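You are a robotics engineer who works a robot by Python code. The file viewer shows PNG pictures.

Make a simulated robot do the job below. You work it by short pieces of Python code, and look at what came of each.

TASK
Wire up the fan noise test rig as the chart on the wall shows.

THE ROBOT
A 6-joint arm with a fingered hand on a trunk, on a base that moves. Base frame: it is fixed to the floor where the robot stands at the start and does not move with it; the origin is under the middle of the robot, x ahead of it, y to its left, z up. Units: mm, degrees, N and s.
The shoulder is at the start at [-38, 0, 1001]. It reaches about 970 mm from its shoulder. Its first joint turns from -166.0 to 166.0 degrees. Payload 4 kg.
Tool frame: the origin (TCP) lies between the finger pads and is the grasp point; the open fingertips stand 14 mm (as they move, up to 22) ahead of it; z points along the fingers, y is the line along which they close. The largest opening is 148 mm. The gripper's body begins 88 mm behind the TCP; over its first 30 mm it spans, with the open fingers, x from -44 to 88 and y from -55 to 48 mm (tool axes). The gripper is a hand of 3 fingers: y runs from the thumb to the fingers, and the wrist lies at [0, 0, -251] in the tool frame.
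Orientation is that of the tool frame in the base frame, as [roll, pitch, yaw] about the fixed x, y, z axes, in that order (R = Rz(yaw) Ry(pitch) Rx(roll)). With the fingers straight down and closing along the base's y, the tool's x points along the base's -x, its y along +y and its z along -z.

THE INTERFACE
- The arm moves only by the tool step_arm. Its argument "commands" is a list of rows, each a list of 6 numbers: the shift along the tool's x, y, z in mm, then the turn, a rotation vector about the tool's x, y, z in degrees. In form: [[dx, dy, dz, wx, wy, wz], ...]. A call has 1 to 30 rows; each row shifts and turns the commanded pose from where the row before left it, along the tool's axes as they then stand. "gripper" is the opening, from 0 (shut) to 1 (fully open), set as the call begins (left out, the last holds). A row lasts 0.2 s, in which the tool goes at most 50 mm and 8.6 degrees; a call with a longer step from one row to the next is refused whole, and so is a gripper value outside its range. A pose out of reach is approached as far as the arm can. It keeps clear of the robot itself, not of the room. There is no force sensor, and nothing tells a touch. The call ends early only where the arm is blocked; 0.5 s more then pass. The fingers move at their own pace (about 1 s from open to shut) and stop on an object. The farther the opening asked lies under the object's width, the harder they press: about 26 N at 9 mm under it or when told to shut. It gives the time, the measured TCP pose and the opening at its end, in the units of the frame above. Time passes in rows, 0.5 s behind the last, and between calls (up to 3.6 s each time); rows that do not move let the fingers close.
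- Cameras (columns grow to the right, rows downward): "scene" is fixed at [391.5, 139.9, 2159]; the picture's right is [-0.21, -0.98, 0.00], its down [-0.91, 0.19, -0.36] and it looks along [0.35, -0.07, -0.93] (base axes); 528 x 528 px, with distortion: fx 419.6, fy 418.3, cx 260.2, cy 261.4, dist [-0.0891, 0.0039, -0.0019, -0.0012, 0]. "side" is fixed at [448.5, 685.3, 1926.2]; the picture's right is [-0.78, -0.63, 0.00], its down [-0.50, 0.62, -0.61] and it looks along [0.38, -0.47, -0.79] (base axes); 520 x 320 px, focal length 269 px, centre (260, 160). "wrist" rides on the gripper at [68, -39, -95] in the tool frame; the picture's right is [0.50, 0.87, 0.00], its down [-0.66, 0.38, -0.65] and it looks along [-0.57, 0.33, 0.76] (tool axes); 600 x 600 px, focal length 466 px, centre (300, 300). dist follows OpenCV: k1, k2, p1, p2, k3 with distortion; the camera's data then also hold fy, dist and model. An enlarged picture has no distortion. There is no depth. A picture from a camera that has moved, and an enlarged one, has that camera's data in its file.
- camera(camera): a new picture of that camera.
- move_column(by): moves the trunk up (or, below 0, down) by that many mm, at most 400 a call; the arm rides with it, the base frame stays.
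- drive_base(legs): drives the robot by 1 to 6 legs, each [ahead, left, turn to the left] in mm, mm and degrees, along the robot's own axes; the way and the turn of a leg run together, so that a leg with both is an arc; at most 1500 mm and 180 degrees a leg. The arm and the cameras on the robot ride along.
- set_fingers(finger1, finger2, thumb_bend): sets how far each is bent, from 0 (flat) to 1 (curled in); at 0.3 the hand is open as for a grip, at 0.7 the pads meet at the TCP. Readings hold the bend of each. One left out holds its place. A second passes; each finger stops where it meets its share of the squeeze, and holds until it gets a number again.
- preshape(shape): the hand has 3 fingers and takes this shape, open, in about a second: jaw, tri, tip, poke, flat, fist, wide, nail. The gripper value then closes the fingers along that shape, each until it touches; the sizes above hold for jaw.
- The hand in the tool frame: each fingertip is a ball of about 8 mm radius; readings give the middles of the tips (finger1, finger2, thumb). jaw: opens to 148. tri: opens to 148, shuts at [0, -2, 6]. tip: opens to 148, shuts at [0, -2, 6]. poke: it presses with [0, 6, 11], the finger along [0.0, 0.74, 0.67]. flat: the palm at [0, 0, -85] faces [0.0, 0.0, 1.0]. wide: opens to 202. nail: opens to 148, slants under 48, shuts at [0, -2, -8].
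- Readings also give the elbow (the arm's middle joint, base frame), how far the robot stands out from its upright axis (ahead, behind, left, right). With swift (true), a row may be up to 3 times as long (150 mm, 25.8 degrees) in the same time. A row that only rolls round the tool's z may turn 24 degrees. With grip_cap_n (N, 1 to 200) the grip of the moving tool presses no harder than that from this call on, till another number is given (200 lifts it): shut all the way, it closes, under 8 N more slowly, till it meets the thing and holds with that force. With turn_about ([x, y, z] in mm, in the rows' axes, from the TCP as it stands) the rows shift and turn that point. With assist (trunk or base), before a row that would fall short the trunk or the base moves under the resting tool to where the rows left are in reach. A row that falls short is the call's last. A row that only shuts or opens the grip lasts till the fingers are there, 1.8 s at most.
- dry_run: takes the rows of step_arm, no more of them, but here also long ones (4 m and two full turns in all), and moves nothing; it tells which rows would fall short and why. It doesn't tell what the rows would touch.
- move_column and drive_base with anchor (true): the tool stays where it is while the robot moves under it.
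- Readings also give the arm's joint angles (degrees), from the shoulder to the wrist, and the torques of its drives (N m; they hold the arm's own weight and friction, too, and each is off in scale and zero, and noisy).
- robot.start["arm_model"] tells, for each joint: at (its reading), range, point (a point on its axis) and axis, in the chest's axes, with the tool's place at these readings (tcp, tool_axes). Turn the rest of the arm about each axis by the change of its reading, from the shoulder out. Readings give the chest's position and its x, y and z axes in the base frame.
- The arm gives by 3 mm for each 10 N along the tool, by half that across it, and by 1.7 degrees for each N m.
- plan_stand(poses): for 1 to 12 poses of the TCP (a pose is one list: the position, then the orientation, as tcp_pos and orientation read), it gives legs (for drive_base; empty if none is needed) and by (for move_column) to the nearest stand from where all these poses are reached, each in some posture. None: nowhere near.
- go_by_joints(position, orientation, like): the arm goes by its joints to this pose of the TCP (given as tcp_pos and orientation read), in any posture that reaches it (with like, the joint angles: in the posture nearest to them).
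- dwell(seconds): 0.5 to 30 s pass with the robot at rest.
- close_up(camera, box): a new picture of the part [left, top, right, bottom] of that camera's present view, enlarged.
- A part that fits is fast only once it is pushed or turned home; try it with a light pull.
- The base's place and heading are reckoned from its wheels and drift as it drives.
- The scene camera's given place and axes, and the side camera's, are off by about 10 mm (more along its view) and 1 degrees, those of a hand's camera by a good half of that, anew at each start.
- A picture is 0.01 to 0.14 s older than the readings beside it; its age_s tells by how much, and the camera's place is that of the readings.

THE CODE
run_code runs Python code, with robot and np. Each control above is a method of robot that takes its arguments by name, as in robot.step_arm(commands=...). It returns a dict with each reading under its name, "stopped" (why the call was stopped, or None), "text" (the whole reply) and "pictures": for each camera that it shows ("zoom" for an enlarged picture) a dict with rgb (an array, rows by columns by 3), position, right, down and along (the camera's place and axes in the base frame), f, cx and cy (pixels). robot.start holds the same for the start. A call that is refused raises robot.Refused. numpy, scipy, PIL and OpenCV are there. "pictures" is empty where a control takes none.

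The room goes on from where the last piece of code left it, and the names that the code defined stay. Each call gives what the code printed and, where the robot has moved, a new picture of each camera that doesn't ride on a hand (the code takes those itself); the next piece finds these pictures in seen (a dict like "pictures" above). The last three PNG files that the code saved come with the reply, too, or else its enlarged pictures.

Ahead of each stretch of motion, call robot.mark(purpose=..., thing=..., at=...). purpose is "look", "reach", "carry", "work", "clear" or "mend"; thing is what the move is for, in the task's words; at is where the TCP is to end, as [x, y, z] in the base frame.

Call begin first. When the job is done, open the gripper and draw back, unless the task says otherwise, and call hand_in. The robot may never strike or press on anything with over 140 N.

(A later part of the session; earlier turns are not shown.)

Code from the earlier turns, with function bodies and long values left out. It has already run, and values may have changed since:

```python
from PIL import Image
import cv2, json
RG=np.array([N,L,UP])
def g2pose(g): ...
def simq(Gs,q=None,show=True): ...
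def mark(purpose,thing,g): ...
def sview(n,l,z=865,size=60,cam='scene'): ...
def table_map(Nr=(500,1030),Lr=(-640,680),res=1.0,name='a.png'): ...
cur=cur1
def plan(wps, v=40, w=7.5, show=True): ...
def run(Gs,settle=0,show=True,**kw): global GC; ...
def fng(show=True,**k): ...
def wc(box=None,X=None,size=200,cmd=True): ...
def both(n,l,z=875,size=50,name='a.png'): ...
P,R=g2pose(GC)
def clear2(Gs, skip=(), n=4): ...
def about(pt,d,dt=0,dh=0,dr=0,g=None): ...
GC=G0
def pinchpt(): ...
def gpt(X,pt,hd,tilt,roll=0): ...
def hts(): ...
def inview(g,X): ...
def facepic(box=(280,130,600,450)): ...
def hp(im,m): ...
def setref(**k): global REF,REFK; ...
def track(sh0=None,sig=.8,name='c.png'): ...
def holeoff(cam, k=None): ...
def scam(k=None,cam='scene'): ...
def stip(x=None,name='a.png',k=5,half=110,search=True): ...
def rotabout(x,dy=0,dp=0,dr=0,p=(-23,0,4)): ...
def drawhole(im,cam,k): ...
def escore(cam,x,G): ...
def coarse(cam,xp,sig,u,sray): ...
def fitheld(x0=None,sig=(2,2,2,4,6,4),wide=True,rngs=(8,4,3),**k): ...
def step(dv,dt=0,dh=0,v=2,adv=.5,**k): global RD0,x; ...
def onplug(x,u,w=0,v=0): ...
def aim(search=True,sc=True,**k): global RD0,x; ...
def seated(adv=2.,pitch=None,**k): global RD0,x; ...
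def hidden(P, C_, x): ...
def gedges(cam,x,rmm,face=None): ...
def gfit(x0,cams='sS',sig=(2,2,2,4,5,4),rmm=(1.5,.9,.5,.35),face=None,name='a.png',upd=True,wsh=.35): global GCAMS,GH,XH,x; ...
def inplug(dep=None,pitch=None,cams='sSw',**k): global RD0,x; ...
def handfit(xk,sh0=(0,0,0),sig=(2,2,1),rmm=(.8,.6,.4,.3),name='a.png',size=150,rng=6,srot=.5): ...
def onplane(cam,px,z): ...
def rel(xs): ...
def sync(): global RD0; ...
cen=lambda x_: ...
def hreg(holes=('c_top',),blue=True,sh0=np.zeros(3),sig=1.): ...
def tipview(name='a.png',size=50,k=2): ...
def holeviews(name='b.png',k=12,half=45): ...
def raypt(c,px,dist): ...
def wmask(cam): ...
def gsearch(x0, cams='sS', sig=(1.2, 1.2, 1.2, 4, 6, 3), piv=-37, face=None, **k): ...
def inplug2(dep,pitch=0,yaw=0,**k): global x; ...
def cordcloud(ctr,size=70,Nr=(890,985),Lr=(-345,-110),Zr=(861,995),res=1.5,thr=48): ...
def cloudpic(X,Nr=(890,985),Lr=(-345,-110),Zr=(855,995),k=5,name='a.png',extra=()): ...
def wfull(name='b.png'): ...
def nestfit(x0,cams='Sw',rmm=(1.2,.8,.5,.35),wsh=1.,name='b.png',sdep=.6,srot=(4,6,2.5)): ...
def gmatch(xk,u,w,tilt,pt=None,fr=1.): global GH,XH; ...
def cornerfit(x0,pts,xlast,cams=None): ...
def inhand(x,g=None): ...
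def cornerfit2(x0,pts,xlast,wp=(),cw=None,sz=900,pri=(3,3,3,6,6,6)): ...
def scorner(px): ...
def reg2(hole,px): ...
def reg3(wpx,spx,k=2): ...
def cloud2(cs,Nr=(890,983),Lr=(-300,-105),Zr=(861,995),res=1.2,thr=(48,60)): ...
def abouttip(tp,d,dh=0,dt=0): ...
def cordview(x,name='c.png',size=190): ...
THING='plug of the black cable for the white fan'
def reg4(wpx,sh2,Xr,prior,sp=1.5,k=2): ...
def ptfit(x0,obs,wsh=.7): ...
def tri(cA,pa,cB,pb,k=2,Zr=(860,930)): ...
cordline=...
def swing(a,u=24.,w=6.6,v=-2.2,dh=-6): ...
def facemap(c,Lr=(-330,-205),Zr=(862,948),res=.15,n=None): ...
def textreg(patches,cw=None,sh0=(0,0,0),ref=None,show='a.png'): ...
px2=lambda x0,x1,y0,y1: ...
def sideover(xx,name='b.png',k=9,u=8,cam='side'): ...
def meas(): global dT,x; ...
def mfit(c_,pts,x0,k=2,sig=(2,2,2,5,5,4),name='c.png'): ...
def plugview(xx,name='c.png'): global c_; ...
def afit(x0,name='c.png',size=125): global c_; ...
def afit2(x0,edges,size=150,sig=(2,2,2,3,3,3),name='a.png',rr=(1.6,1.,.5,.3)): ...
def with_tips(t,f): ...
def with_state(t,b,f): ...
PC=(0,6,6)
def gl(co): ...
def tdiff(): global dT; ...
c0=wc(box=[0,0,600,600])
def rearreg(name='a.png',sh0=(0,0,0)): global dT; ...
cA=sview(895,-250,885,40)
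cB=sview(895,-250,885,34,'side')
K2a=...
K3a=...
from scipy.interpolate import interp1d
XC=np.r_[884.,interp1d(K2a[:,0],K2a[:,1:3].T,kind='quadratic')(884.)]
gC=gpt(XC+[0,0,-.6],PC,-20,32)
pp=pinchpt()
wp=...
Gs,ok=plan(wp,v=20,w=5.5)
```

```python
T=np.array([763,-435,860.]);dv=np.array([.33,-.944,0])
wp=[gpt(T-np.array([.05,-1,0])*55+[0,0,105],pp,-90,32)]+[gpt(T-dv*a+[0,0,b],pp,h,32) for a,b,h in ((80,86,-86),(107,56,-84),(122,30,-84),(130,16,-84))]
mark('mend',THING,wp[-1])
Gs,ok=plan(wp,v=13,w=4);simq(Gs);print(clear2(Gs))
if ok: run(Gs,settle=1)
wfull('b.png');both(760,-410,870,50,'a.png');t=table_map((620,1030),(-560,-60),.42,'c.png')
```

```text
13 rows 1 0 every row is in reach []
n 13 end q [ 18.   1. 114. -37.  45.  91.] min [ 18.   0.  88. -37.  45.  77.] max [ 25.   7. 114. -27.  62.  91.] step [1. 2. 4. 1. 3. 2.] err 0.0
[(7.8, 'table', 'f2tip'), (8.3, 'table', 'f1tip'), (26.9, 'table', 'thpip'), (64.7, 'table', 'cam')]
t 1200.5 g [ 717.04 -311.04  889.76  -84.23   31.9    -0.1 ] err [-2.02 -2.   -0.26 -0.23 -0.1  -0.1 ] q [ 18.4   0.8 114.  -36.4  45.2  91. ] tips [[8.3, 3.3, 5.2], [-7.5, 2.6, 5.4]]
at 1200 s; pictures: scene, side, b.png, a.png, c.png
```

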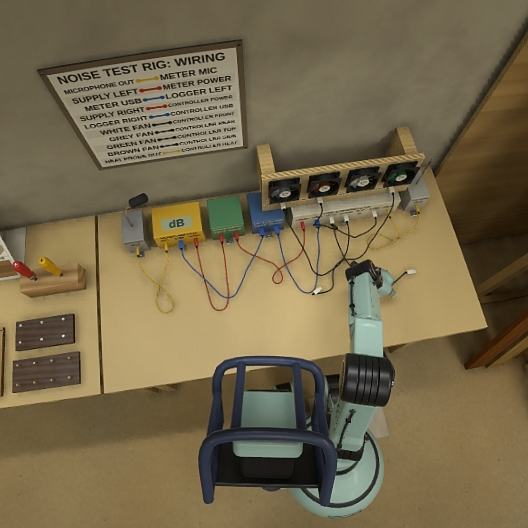

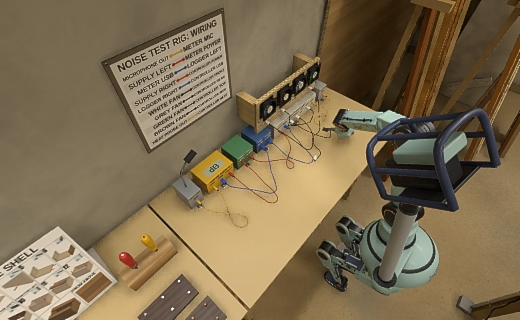

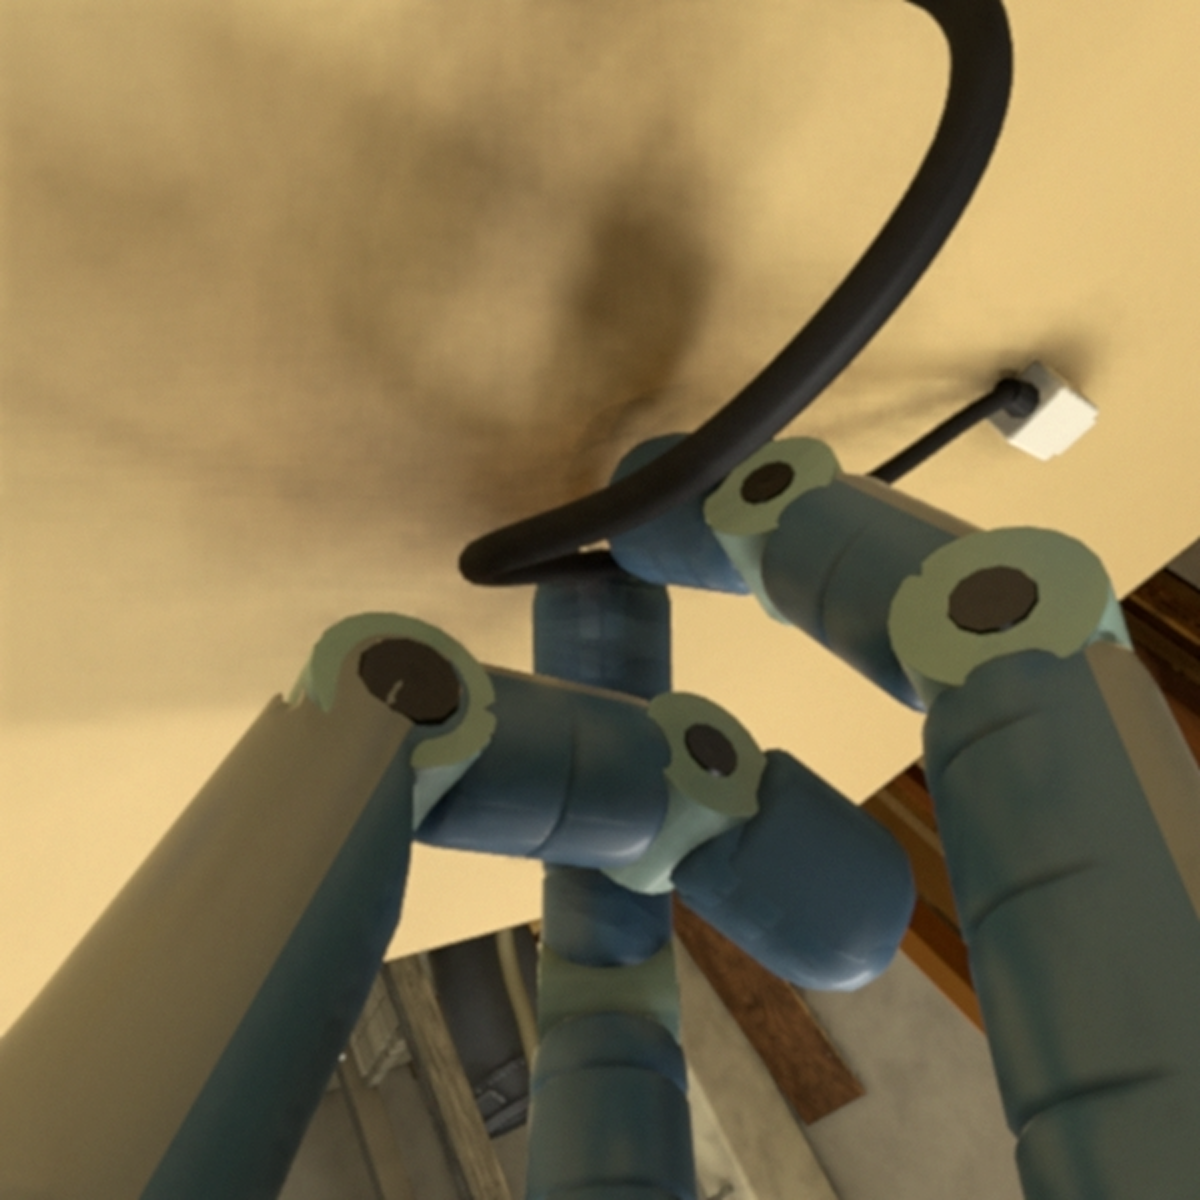

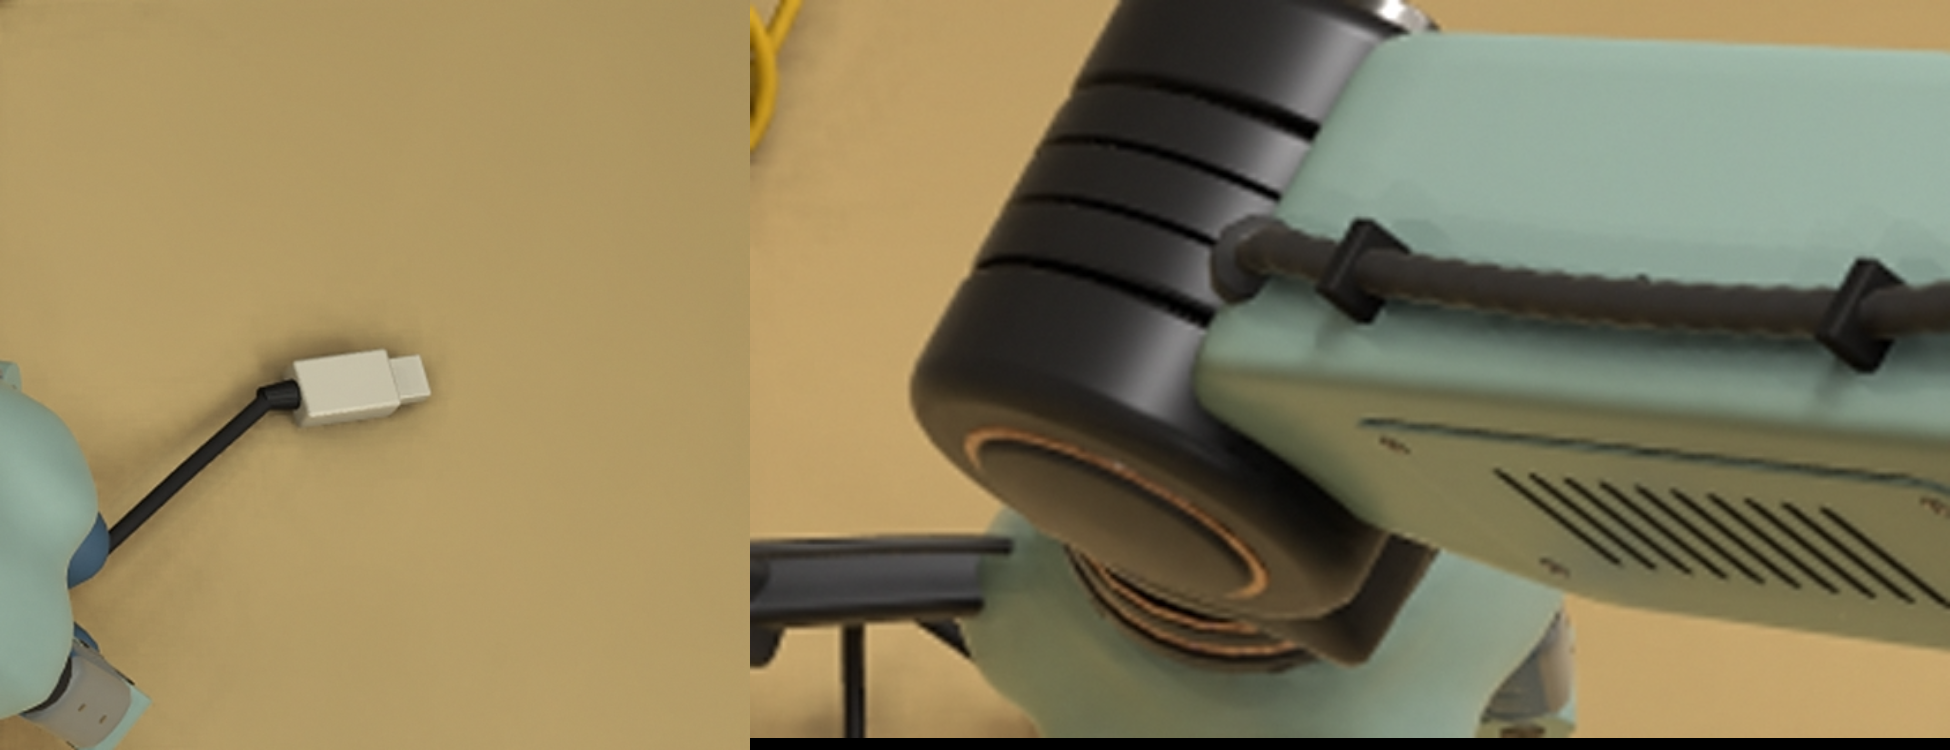

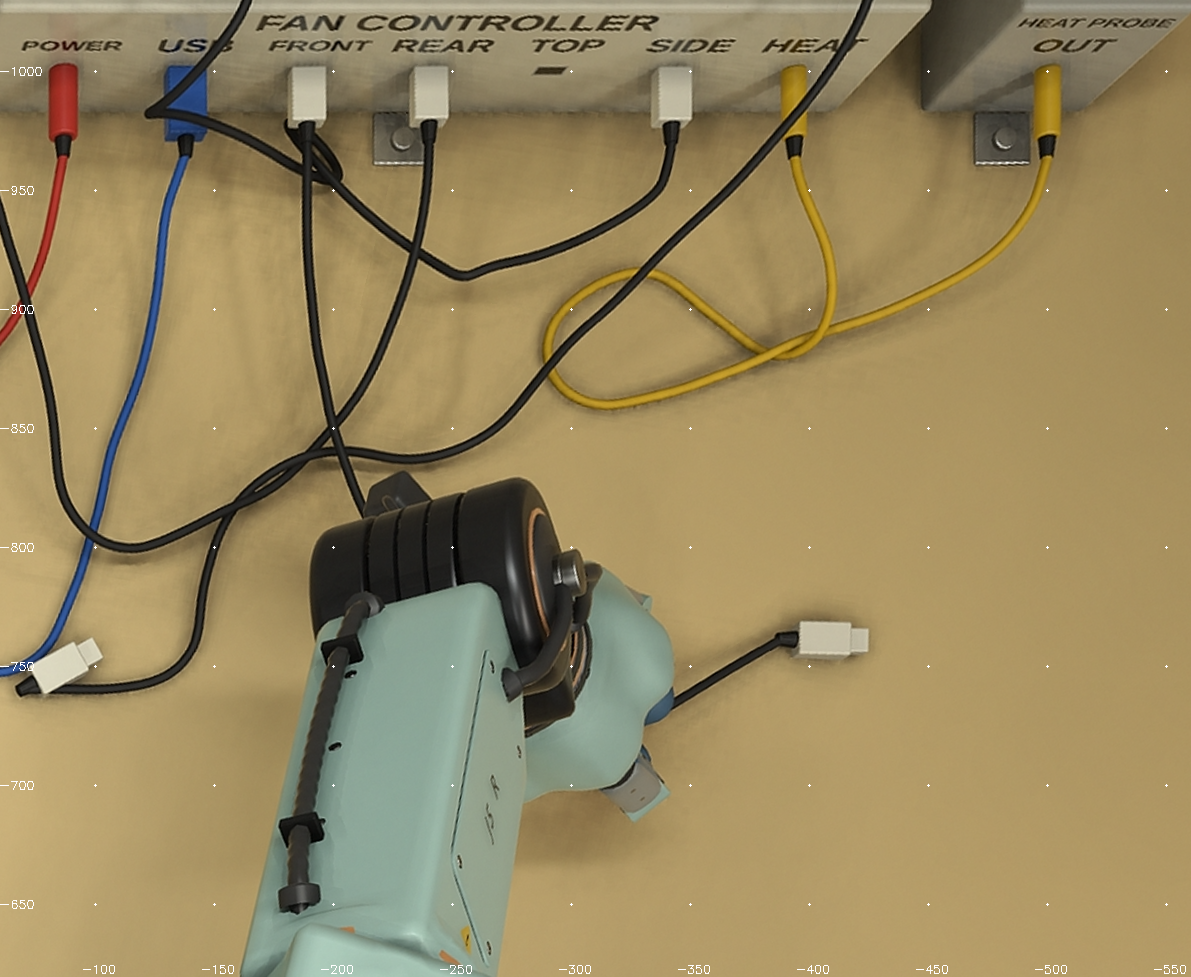

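```python
import inspect, linecache
import re
ks=sorted([int(k[4:]) for k in linecache.cache if re.fullmatch(r'code\d+',k)])
print(ks[-3:])
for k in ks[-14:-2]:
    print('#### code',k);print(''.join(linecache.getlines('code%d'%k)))
both(750,-340,875,70,'a.png')
wfull('b.png') if False else None
```

```text
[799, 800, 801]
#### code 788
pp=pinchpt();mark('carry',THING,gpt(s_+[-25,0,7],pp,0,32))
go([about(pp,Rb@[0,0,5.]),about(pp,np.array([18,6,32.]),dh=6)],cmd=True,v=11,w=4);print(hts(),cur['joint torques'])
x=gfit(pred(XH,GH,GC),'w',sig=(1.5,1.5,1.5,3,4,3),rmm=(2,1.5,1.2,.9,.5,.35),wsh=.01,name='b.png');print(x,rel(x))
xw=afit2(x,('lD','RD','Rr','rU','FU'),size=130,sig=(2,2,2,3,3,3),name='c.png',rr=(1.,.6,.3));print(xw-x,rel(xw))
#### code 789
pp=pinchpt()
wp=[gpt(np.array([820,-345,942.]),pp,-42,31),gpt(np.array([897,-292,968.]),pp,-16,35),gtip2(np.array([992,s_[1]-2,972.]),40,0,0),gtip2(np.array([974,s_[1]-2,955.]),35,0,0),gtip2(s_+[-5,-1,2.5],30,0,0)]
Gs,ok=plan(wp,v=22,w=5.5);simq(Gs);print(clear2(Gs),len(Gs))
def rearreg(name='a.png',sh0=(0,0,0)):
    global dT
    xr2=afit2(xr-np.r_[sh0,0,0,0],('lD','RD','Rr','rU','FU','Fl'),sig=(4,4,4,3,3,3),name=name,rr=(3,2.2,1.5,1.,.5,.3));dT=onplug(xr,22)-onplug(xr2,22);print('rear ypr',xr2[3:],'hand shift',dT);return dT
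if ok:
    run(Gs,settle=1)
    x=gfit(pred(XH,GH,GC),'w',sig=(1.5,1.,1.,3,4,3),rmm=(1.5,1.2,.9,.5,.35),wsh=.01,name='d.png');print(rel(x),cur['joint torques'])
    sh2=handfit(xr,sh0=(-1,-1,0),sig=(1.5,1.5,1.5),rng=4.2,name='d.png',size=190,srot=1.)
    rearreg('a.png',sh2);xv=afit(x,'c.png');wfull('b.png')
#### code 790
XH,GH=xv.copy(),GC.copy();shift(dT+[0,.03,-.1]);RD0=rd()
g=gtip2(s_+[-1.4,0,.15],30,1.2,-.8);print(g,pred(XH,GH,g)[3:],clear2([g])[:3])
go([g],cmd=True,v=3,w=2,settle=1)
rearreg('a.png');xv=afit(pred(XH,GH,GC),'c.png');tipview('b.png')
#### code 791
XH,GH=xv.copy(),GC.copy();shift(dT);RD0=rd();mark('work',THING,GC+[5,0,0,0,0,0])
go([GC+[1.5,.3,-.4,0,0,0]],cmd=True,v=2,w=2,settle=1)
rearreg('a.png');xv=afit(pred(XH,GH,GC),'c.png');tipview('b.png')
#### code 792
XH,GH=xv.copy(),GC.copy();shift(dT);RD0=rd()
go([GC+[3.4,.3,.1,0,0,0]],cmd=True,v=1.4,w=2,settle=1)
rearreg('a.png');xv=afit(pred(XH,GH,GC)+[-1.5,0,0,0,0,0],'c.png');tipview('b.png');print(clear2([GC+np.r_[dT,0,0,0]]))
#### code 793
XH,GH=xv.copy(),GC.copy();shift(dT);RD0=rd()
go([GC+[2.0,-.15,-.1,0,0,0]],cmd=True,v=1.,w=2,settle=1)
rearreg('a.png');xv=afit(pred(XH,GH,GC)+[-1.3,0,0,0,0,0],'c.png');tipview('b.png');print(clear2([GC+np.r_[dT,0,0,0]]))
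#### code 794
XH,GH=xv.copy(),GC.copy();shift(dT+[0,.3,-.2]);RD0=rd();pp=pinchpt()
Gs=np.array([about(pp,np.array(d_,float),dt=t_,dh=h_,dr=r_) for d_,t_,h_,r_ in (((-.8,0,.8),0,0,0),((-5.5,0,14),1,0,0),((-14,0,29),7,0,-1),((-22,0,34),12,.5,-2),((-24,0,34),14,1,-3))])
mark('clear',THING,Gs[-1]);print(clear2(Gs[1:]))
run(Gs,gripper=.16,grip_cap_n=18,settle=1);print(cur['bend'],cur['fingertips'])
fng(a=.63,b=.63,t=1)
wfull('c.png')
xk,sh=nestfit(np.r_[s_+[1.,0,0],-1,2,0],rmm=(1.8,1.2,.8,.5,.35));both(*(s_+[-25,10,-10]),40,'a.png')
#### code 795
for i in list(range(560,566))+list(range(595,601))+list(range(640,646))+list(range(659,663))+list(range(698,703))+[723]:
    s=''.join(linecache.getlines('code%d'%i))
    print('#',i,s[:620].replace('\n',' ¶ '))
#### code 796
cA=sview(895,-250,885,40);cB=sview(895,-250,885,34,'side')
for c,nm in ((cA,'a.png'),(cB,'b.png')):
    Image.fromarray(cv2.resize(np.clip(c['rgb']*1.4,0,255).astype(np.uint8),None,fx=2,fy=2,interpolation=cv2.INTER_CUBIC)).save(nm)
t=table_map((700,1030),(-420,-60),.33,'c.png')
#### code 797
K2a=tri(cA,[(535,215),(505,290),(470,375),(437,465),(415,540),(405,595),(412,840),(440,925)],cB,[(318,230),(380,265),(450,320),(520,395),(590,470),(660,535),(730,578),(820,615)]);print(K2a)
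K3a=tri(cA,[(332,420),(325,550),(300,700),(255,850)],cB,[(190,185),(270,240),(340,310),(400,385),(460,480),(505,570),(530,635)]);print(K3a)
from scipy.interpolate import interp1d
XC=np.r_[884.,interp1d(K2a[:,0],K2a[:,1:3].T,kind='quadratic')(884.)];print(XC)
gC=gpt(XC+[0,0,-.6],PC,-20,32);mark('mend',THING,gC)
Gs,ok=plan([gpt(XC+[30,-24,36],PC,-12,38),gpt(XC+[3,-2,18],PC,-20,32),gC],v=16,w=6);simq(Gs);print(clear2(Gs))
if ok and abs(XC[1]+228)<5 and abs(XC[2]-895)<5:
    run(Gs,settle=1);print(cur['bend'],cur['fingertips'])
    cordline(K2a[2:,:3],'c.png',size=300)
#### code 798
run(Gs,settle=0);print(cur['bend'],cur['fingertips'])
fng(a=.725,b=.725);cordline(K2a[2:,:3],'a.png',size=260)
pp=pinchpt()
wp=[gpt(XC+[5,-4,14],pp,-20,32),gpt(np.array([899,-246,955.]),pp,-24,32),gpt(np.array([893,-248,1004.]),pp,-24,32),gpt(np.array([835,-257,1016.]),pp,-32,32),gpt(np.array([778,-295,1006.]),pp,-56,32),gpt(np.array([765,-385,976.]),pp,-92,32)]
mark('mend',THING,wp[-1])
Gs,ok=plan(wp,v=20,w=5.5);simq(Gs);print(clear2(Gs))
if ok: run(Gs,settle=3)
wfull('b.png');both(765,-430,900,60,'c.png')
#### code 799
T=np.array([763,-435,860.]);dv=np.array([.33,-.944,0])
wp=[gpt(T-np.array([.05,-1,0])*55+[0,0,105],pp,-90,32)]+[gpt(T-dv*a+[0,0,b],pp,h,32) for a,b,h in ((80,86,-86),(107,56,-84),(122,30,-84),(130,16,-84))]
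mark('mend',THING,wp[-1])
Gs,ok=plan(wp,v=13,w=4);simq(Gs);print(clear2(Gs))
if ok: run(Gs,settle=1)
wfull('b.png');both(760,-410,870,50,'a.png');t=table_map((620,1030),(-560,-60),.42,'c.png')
at 1200 s; pictures: a.png
```

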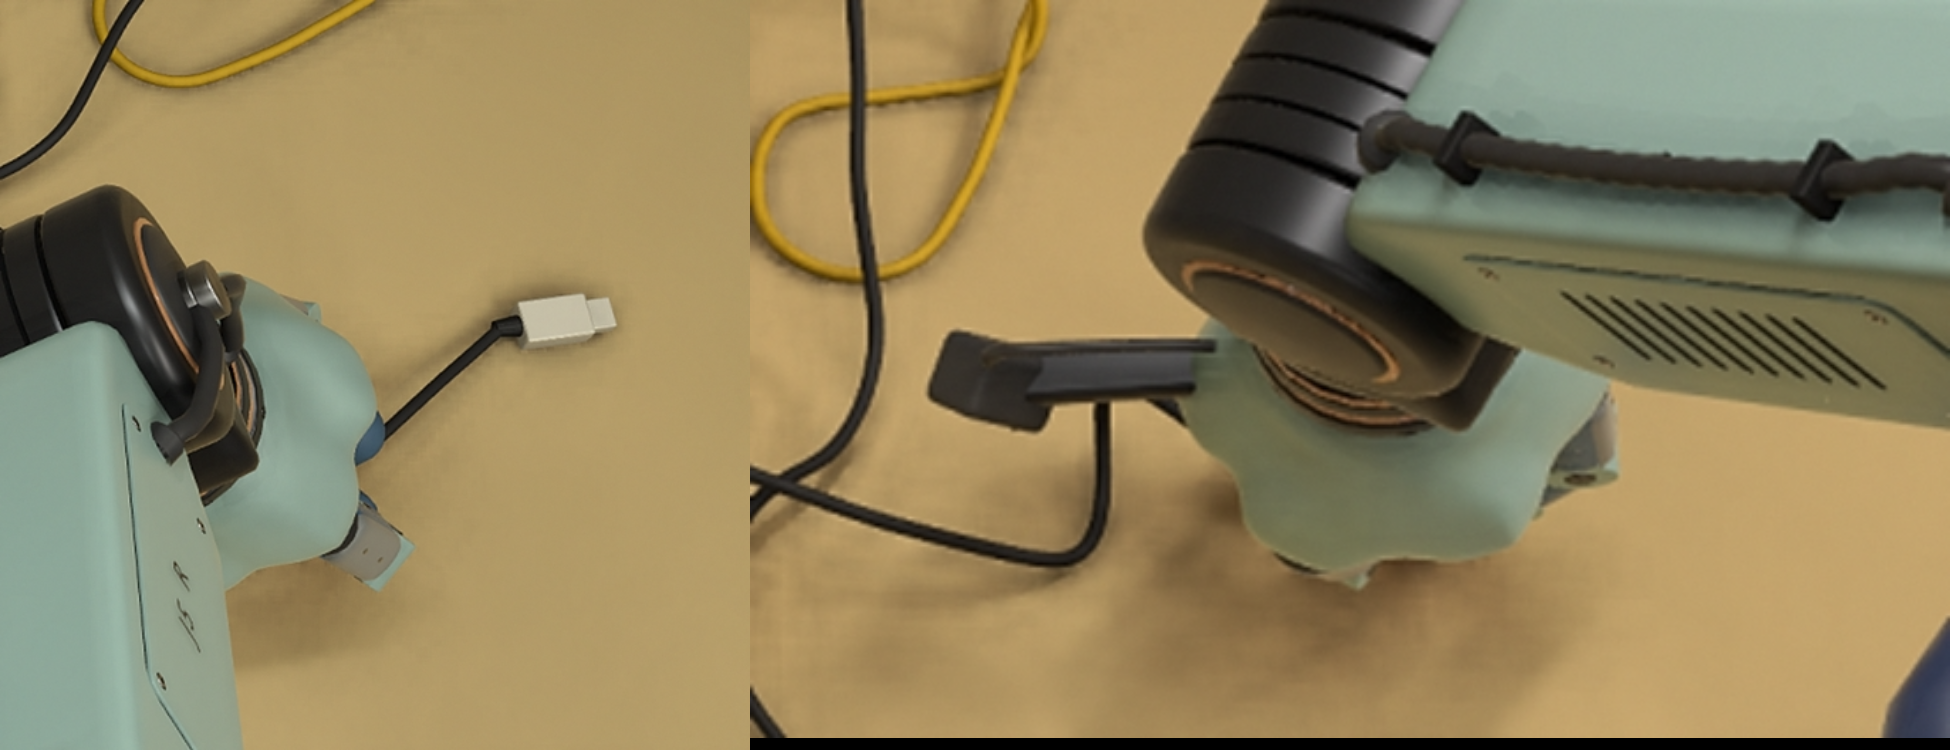

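```python
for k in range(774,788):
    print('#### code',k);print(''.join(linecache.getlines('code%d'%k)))
wfull('b.png')
```

```text
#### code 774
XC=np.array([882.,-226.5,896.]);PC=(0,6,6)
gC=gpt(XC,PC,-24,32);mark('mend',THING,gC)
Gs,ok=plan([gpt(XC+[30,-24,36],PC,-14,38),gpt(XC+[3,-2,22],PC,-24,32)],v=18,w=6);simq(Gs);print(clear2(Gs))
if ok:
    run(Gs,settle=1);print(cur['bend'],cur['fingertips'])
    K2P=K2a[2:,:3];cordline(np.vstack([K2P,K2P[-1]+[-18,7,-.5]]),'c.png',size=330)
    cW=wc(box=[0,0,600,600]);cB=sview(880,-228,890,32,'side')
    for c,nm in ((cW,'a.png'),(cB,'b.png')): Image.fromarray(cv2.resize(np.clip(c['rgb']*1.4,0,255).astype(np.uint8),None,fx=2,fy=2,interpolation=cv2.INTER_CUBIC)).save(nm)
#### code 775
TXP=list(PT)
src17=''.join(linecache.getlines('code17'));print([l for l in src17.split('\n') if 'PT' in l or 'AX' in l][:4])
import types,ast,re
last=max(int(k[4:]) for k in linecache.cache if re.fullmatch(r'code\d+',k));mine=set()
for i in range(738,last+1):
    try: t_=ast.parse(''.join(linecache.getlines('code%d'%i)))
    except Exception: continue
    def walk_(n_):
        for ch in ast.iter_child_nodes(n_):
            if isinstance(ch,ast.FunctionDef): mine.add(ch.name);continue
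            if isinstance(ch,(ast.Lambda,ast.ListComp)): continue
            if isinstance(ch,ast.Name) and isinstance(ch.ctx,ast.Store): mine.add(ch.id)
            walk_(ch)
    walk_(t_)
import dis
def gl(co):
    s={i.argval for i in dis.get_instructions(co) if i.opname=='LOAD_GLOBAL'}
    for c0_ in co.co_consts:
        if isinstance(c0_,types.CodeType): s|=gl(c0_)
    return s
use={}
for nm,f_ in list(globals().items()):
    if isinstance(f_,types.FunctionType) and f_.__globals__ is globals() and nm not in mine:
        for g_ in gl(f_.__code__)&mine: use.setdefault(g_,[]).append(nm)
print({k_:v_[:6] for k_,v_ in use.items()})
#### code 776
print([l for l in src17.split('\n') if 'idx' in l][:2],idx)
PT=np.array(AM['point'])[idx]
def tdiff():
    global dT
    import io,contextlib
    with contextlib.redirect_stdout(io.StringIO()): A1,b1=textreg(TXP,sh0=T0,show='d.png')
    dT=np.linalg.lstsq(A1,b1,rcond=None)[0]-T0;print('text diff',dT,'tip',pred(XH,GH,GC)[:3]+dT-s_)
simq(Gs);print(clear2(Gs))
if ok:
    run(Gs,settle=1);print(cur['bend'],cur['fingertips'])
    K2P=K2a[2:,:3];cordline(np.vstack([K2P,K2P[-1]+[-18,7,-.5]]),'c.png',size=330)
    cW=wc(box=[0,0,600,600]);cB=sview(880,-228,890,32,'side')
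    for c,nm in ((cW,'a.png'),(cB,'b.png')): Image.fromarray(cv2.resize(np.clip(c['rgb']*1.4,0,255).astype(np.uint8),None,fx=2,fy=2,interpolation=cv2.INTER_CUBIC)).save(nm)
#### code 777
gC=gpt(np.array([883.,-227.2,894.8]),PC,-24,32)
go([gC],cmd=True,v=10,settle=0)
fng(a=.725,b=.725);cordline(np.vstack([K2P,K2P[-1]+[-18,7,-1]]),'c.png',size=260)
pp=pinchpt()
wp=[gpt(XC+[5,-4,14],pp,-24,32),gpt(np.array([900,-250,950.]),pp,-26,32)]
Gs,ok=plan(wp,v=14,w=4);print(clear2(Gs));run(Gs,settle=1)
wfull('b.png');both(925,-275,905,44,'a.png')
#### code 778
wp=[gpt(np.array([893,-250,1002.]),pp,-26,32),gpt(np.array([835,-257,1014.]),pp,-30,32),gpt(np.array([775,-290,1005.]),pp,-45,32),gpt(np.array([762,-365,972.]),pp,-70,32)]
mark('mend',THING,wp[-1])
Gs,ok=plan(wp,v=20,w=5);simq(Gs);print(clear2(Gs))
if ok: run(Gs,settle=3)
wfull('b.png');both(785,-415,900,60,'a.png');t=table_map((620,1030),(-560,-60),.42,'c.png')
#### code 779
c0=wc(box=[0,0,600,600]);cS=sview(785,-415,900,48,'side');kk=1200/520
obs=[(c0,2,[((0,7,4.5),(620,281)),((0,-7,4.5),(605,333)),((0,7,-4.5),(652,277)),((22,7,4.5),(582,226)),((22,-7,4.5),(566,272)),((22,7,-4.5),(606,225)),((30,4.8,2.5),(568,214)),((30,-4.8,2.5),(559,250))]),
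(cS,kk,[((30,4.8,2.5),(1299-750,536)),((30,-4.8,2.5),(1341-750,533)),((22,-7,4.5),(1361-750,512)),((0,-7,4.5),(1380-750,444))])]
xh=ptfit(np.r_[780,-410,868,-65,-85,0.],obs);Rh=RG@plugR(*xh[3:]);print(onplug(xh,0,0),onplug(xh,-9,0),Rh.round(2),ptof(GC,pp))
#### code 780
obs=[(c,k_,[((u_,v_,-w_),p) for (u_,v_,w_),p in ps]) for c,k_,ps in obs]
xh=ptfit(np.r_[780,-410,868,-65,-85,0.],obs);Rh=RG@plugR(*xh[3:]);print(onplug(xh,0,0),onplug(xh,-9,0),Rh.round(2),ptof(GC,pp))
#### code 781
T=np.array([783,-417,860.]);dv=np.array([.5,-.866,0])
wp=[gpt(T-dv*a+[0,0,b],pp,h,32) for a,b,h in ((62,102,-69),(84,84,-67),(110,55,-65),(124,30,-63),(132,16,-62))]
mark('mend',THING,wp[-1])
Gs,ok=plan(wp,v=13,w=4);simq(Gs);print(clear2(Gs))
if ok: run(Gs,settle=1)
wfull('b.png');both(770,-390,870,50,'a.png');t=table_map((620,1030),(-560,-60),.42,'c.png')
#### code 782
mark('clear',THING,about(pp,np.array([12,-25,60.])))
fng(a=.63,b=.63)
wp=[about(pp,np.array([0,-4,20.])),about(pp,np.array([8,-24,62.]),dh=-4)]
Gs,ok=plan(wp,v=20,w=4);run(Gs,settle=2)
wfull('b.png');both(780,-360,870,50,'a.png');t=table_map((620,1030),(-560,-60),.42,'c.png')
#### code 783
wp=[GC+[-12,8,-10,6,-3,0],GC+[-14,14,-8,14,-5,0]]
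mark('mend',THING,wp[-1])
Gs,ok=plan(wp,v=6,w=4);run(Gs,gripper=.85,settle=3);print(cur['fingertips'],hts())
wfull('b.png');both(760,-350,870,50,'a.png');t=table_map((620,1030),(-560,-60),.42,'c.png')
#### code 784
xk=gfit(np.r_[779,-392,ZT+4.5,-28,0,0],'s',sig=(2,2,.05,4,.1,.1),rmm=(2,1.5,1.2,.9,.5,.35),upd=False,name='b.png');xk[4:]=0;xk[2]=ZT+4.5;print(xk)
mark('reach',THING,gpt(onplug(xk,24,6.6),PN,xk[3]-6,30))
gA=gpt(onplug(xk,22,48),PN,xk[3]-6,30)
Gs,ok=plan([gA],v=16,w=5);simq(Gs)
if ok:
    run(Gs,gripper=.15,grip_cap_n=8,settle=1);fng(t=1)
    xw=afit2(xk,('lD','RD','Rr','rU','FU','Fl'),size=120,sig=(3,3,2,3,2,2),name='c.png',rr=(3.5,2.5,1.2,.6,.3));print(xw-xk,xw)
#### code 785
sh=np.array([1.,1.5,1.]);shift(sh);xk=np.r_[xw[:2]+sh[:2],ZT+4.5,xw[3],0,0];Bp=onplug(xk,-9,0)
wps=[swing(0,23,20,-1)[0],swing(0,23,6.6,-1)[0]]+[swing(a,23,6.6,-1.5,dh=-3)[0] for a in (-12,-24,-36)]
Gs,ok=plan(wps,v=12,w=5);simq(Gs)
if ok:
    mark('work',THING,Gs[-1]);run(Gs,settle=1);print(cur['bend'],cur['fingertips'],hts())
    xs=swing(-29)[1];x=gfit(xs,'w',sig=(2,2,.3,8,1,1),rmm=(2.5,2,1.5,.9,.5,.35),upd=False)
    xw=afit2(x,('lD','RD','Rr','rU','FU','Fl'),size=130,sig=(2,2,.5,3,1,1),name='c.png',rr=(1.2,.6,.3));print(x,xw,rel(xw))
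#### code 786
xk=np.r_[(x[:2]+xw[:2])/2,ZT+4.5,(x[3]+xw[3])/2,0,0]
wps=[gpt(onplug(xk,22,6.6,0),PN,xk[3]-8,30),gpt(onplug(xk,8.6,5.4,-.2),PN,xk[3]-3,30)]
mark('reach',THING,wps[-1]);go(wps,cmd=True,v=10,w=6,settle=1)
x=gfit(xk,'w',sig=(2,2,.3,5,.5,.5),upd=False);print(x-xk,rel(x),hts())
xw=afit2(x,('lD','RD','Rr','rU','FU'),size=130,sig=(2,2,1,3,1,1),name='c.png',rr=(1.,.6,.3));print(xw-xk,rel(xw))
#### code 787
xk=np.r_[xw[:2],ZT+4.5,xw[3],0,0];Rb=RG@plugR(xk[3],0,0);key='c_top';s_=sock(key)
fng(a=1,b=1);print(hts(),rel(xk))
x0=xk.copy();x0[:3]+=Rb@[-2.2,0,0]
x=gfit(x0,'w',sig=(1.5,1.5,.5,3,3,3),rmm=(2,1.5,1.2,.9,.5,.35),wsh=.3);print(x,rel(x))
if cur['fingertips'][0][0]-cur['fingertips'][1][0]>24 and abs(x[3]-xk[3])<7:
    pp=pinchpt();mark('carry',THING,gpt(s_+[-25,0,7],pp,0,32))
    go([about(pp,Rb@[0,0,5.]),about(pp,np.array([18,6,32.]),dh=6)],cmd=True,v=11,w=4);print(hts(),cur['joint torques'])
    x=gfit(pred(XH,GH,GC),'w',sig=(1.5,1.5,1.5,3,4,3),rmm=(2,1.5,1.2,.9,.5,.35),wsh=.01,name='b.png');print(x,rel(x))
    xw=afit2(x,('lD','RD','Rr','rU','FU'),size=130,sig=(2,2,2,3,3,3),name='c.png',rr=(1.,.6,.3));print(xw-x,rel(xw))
at 1200 s; pictures: b.png
```

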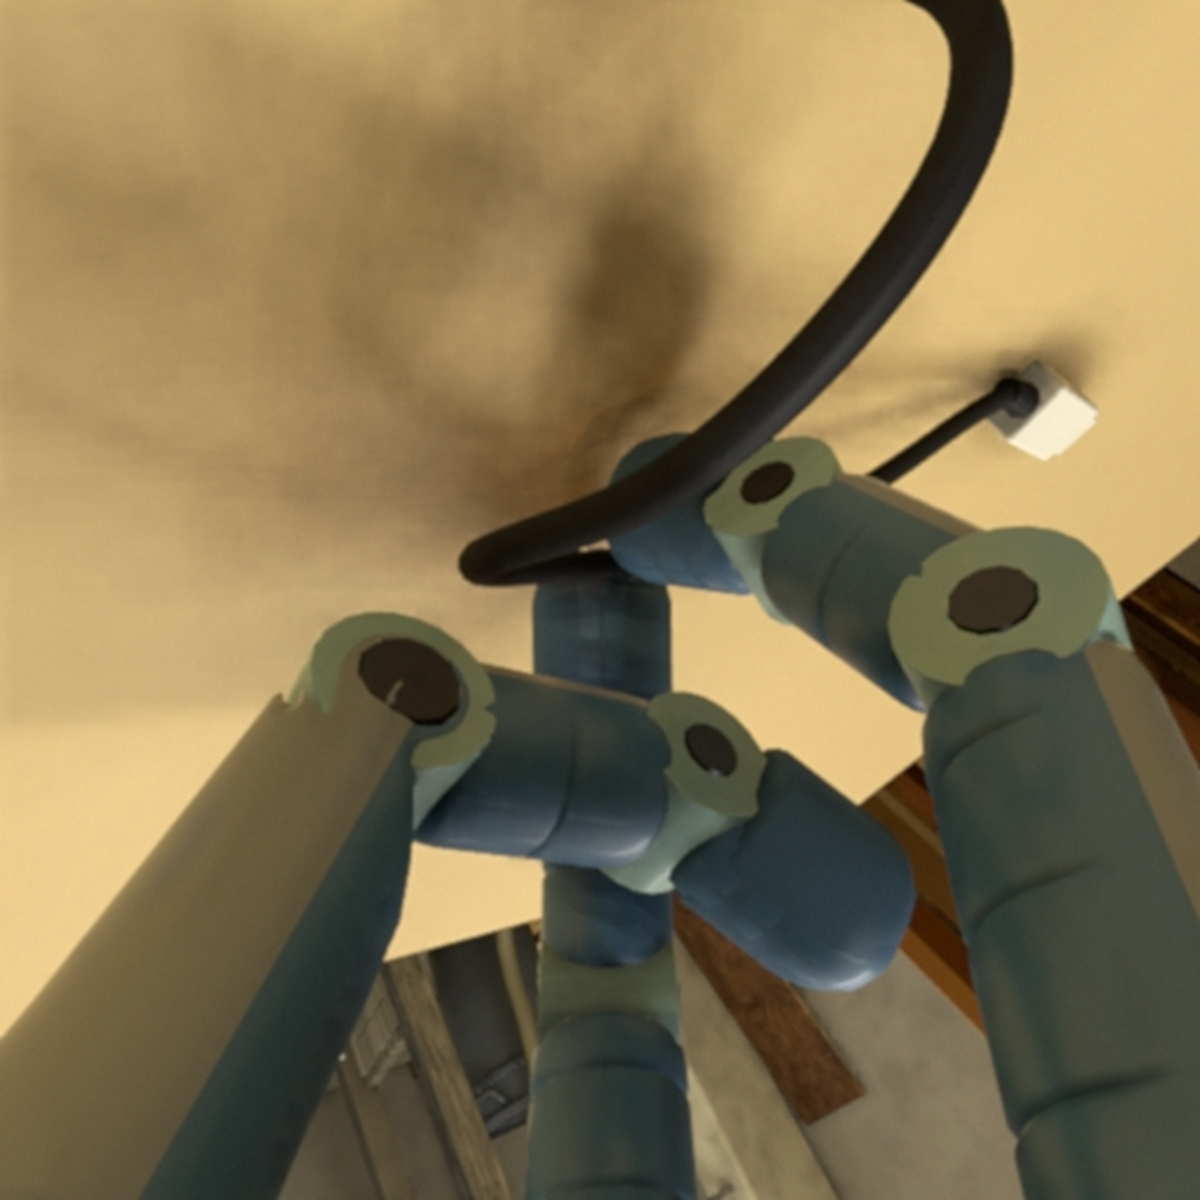

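```python
mark('clear',THING,about(pp,np.array([20,-40,60.])))
fng(a=.4,b=.5)
print(hts())
wfull('b.png');both(770,-340,870,60,'a.png');t=table_map((620,1030),(-560,-60),.42,'c.png')
```

```text
t 1201.8 bend [0.51, 0.56, 1.0] [[35.7, 20.6, 9.5], [-29.3, 15.5, 6.5], [-0.1, 28.2, -40.5]] w 46.6
[22.16 22.12 68.69]
at 1202 s; pictures: scene, side, b.png, a.png, c.png
```

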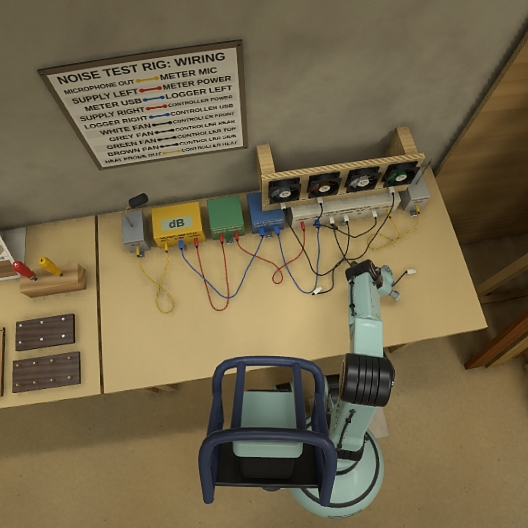

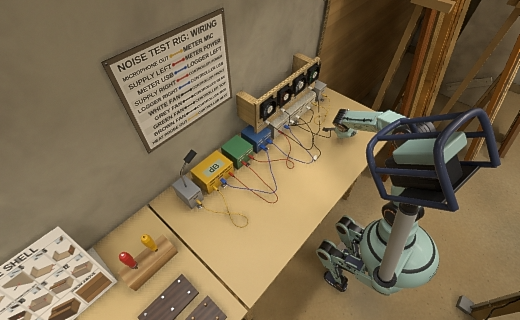

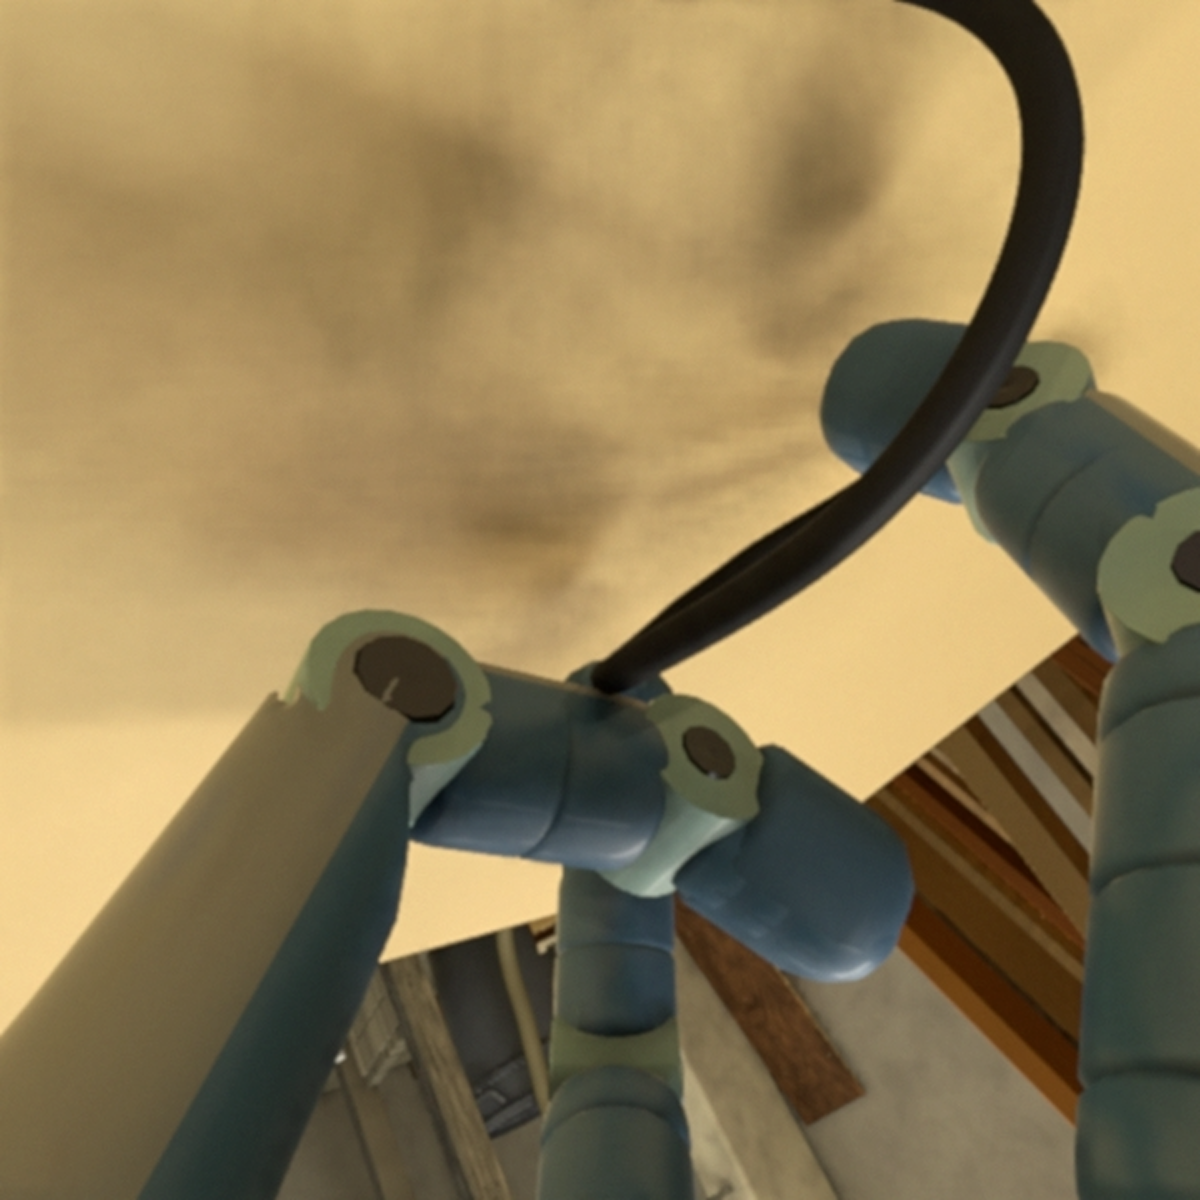

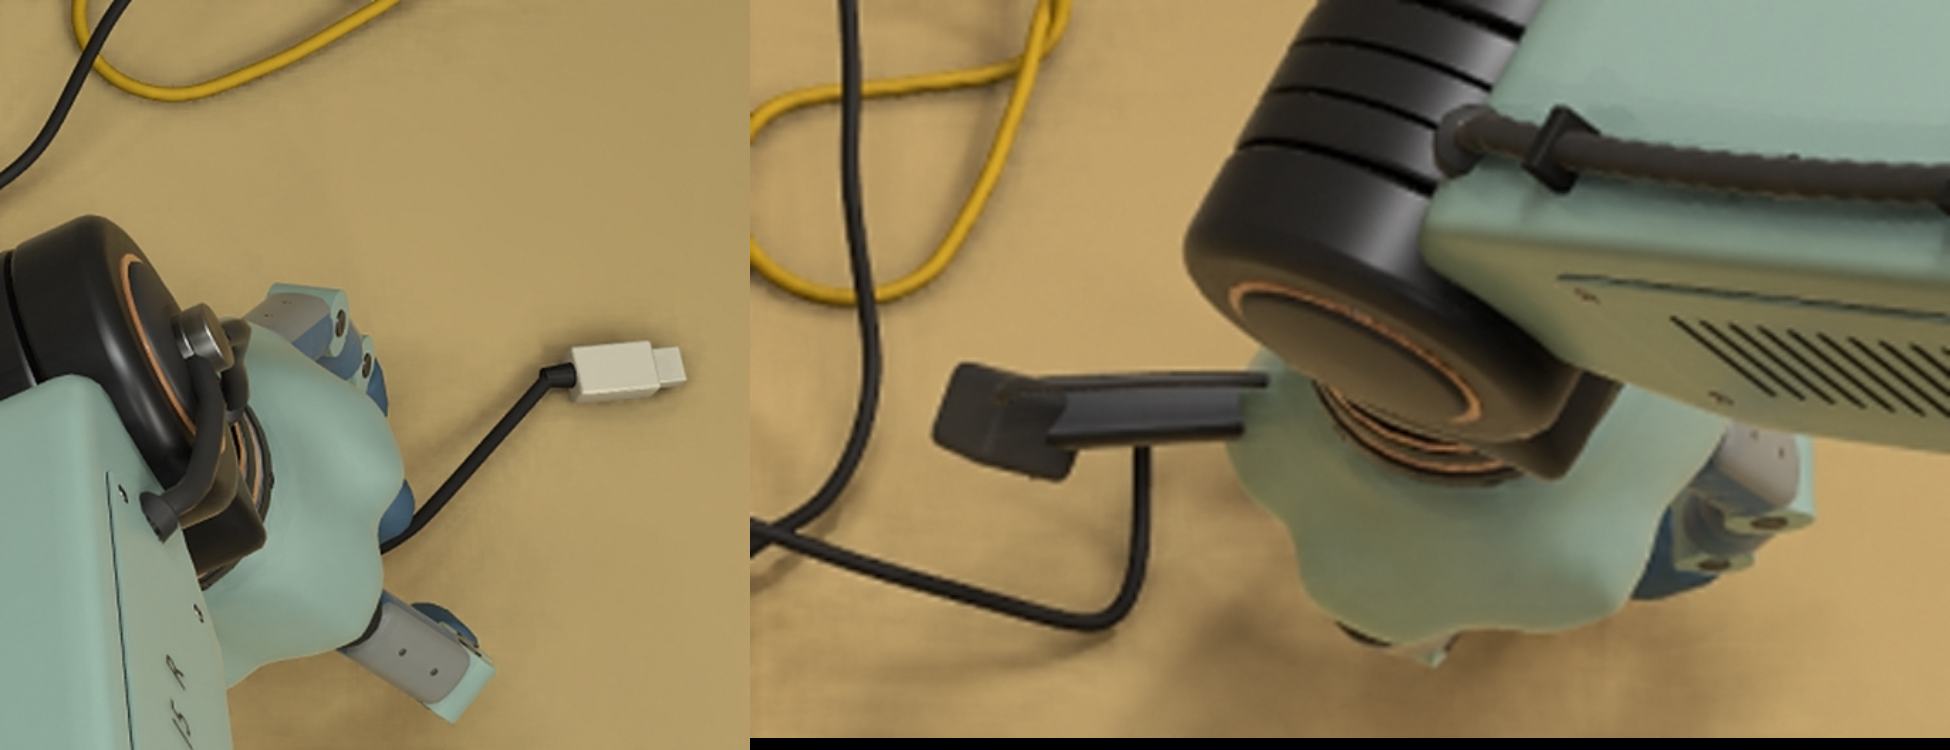

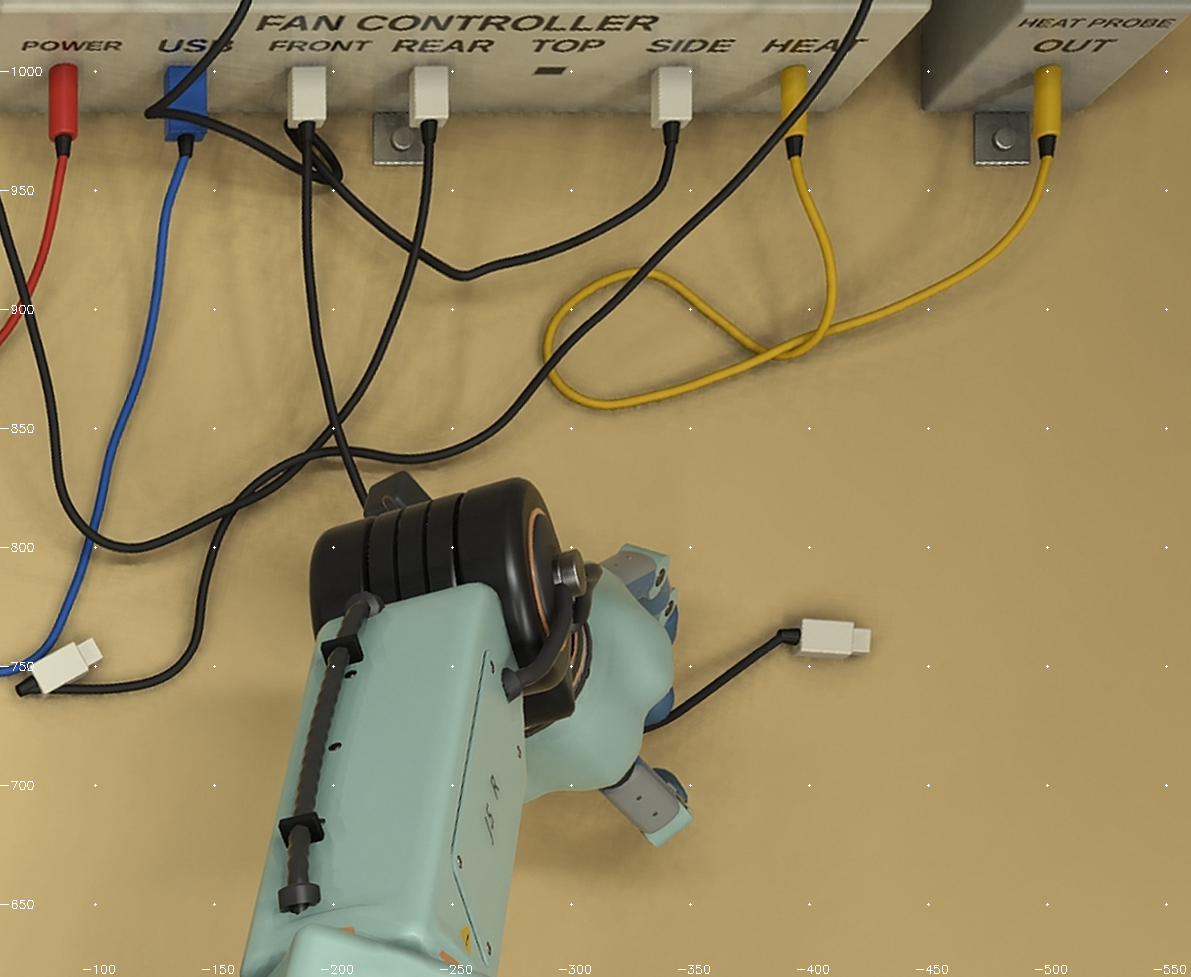

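```python
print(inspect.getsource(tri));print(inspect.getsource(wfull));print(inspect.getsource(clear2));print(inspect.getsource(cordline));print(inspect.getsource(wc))
c0=wc(box=[0,0,600,600]);print({k:v for k,v in c0.items() if k!='rgb'},c0['rgb'].shape)
P,R=g2pose(GC)
for (px,py,wd) in ((930,0,66),(1020,30,66),(1052,150,62),(1015,300,55),(960,410,48),(820,550,42),(700,630,33),(615,675,27)):
    k=c0['rgb'].shape[0]/1200;d=np.array(c0['along'])+np.array(c0['right'])*(px*k-c0['cx'])/c0['f']+np.array(c0['down'])*(py*k-c0['cy'])/c0['f']
    X=np.array(c0['position'])+d*(4.0*c0['f']/(wd*k));print((px,py),RG@X if False else X@np.eye(3),R.T@(X-P))
```

```text
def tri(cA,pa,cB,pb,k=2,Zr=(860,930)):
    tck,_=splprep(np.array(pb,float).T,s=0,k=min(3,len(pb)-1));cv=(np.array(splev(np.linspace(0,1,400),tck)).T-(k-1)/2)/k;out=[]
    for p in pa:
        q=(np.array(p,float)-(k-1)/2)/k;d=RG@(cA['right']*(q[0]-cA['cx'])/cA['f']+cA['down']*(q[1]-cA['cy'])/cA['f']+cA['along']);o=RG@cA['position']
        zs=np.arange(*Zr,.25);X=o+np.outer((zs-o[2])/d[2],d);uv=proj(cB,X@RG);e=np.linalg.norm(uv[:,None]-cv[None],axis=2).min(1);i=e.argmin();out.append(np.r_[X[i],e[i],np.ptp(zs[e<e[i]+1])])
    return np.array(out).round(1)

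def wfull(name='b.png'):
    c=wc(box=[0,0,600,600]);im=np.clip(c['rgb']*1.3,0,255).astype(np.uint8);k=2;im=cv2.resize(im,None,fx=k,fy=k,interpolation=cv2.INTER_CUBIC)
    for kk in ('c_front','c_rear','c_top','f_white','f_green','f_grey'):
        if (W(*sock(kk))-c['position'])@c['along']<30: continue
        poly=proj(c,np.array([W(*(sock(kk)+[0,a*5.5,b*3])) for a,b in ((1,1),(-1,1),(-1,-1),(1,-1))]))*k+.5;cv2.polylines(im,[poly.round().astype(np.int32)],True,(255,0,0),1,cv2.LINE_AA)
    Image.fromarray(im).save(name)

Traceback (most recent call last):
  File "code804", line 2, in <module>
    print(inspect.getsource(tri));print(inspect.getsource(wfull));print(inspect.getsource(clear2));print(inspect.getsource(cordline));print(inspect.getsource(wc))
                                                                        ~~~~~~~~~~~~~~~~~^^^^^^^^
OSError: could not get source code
at 1202 s; pictures: none, as the robot has not moved
```

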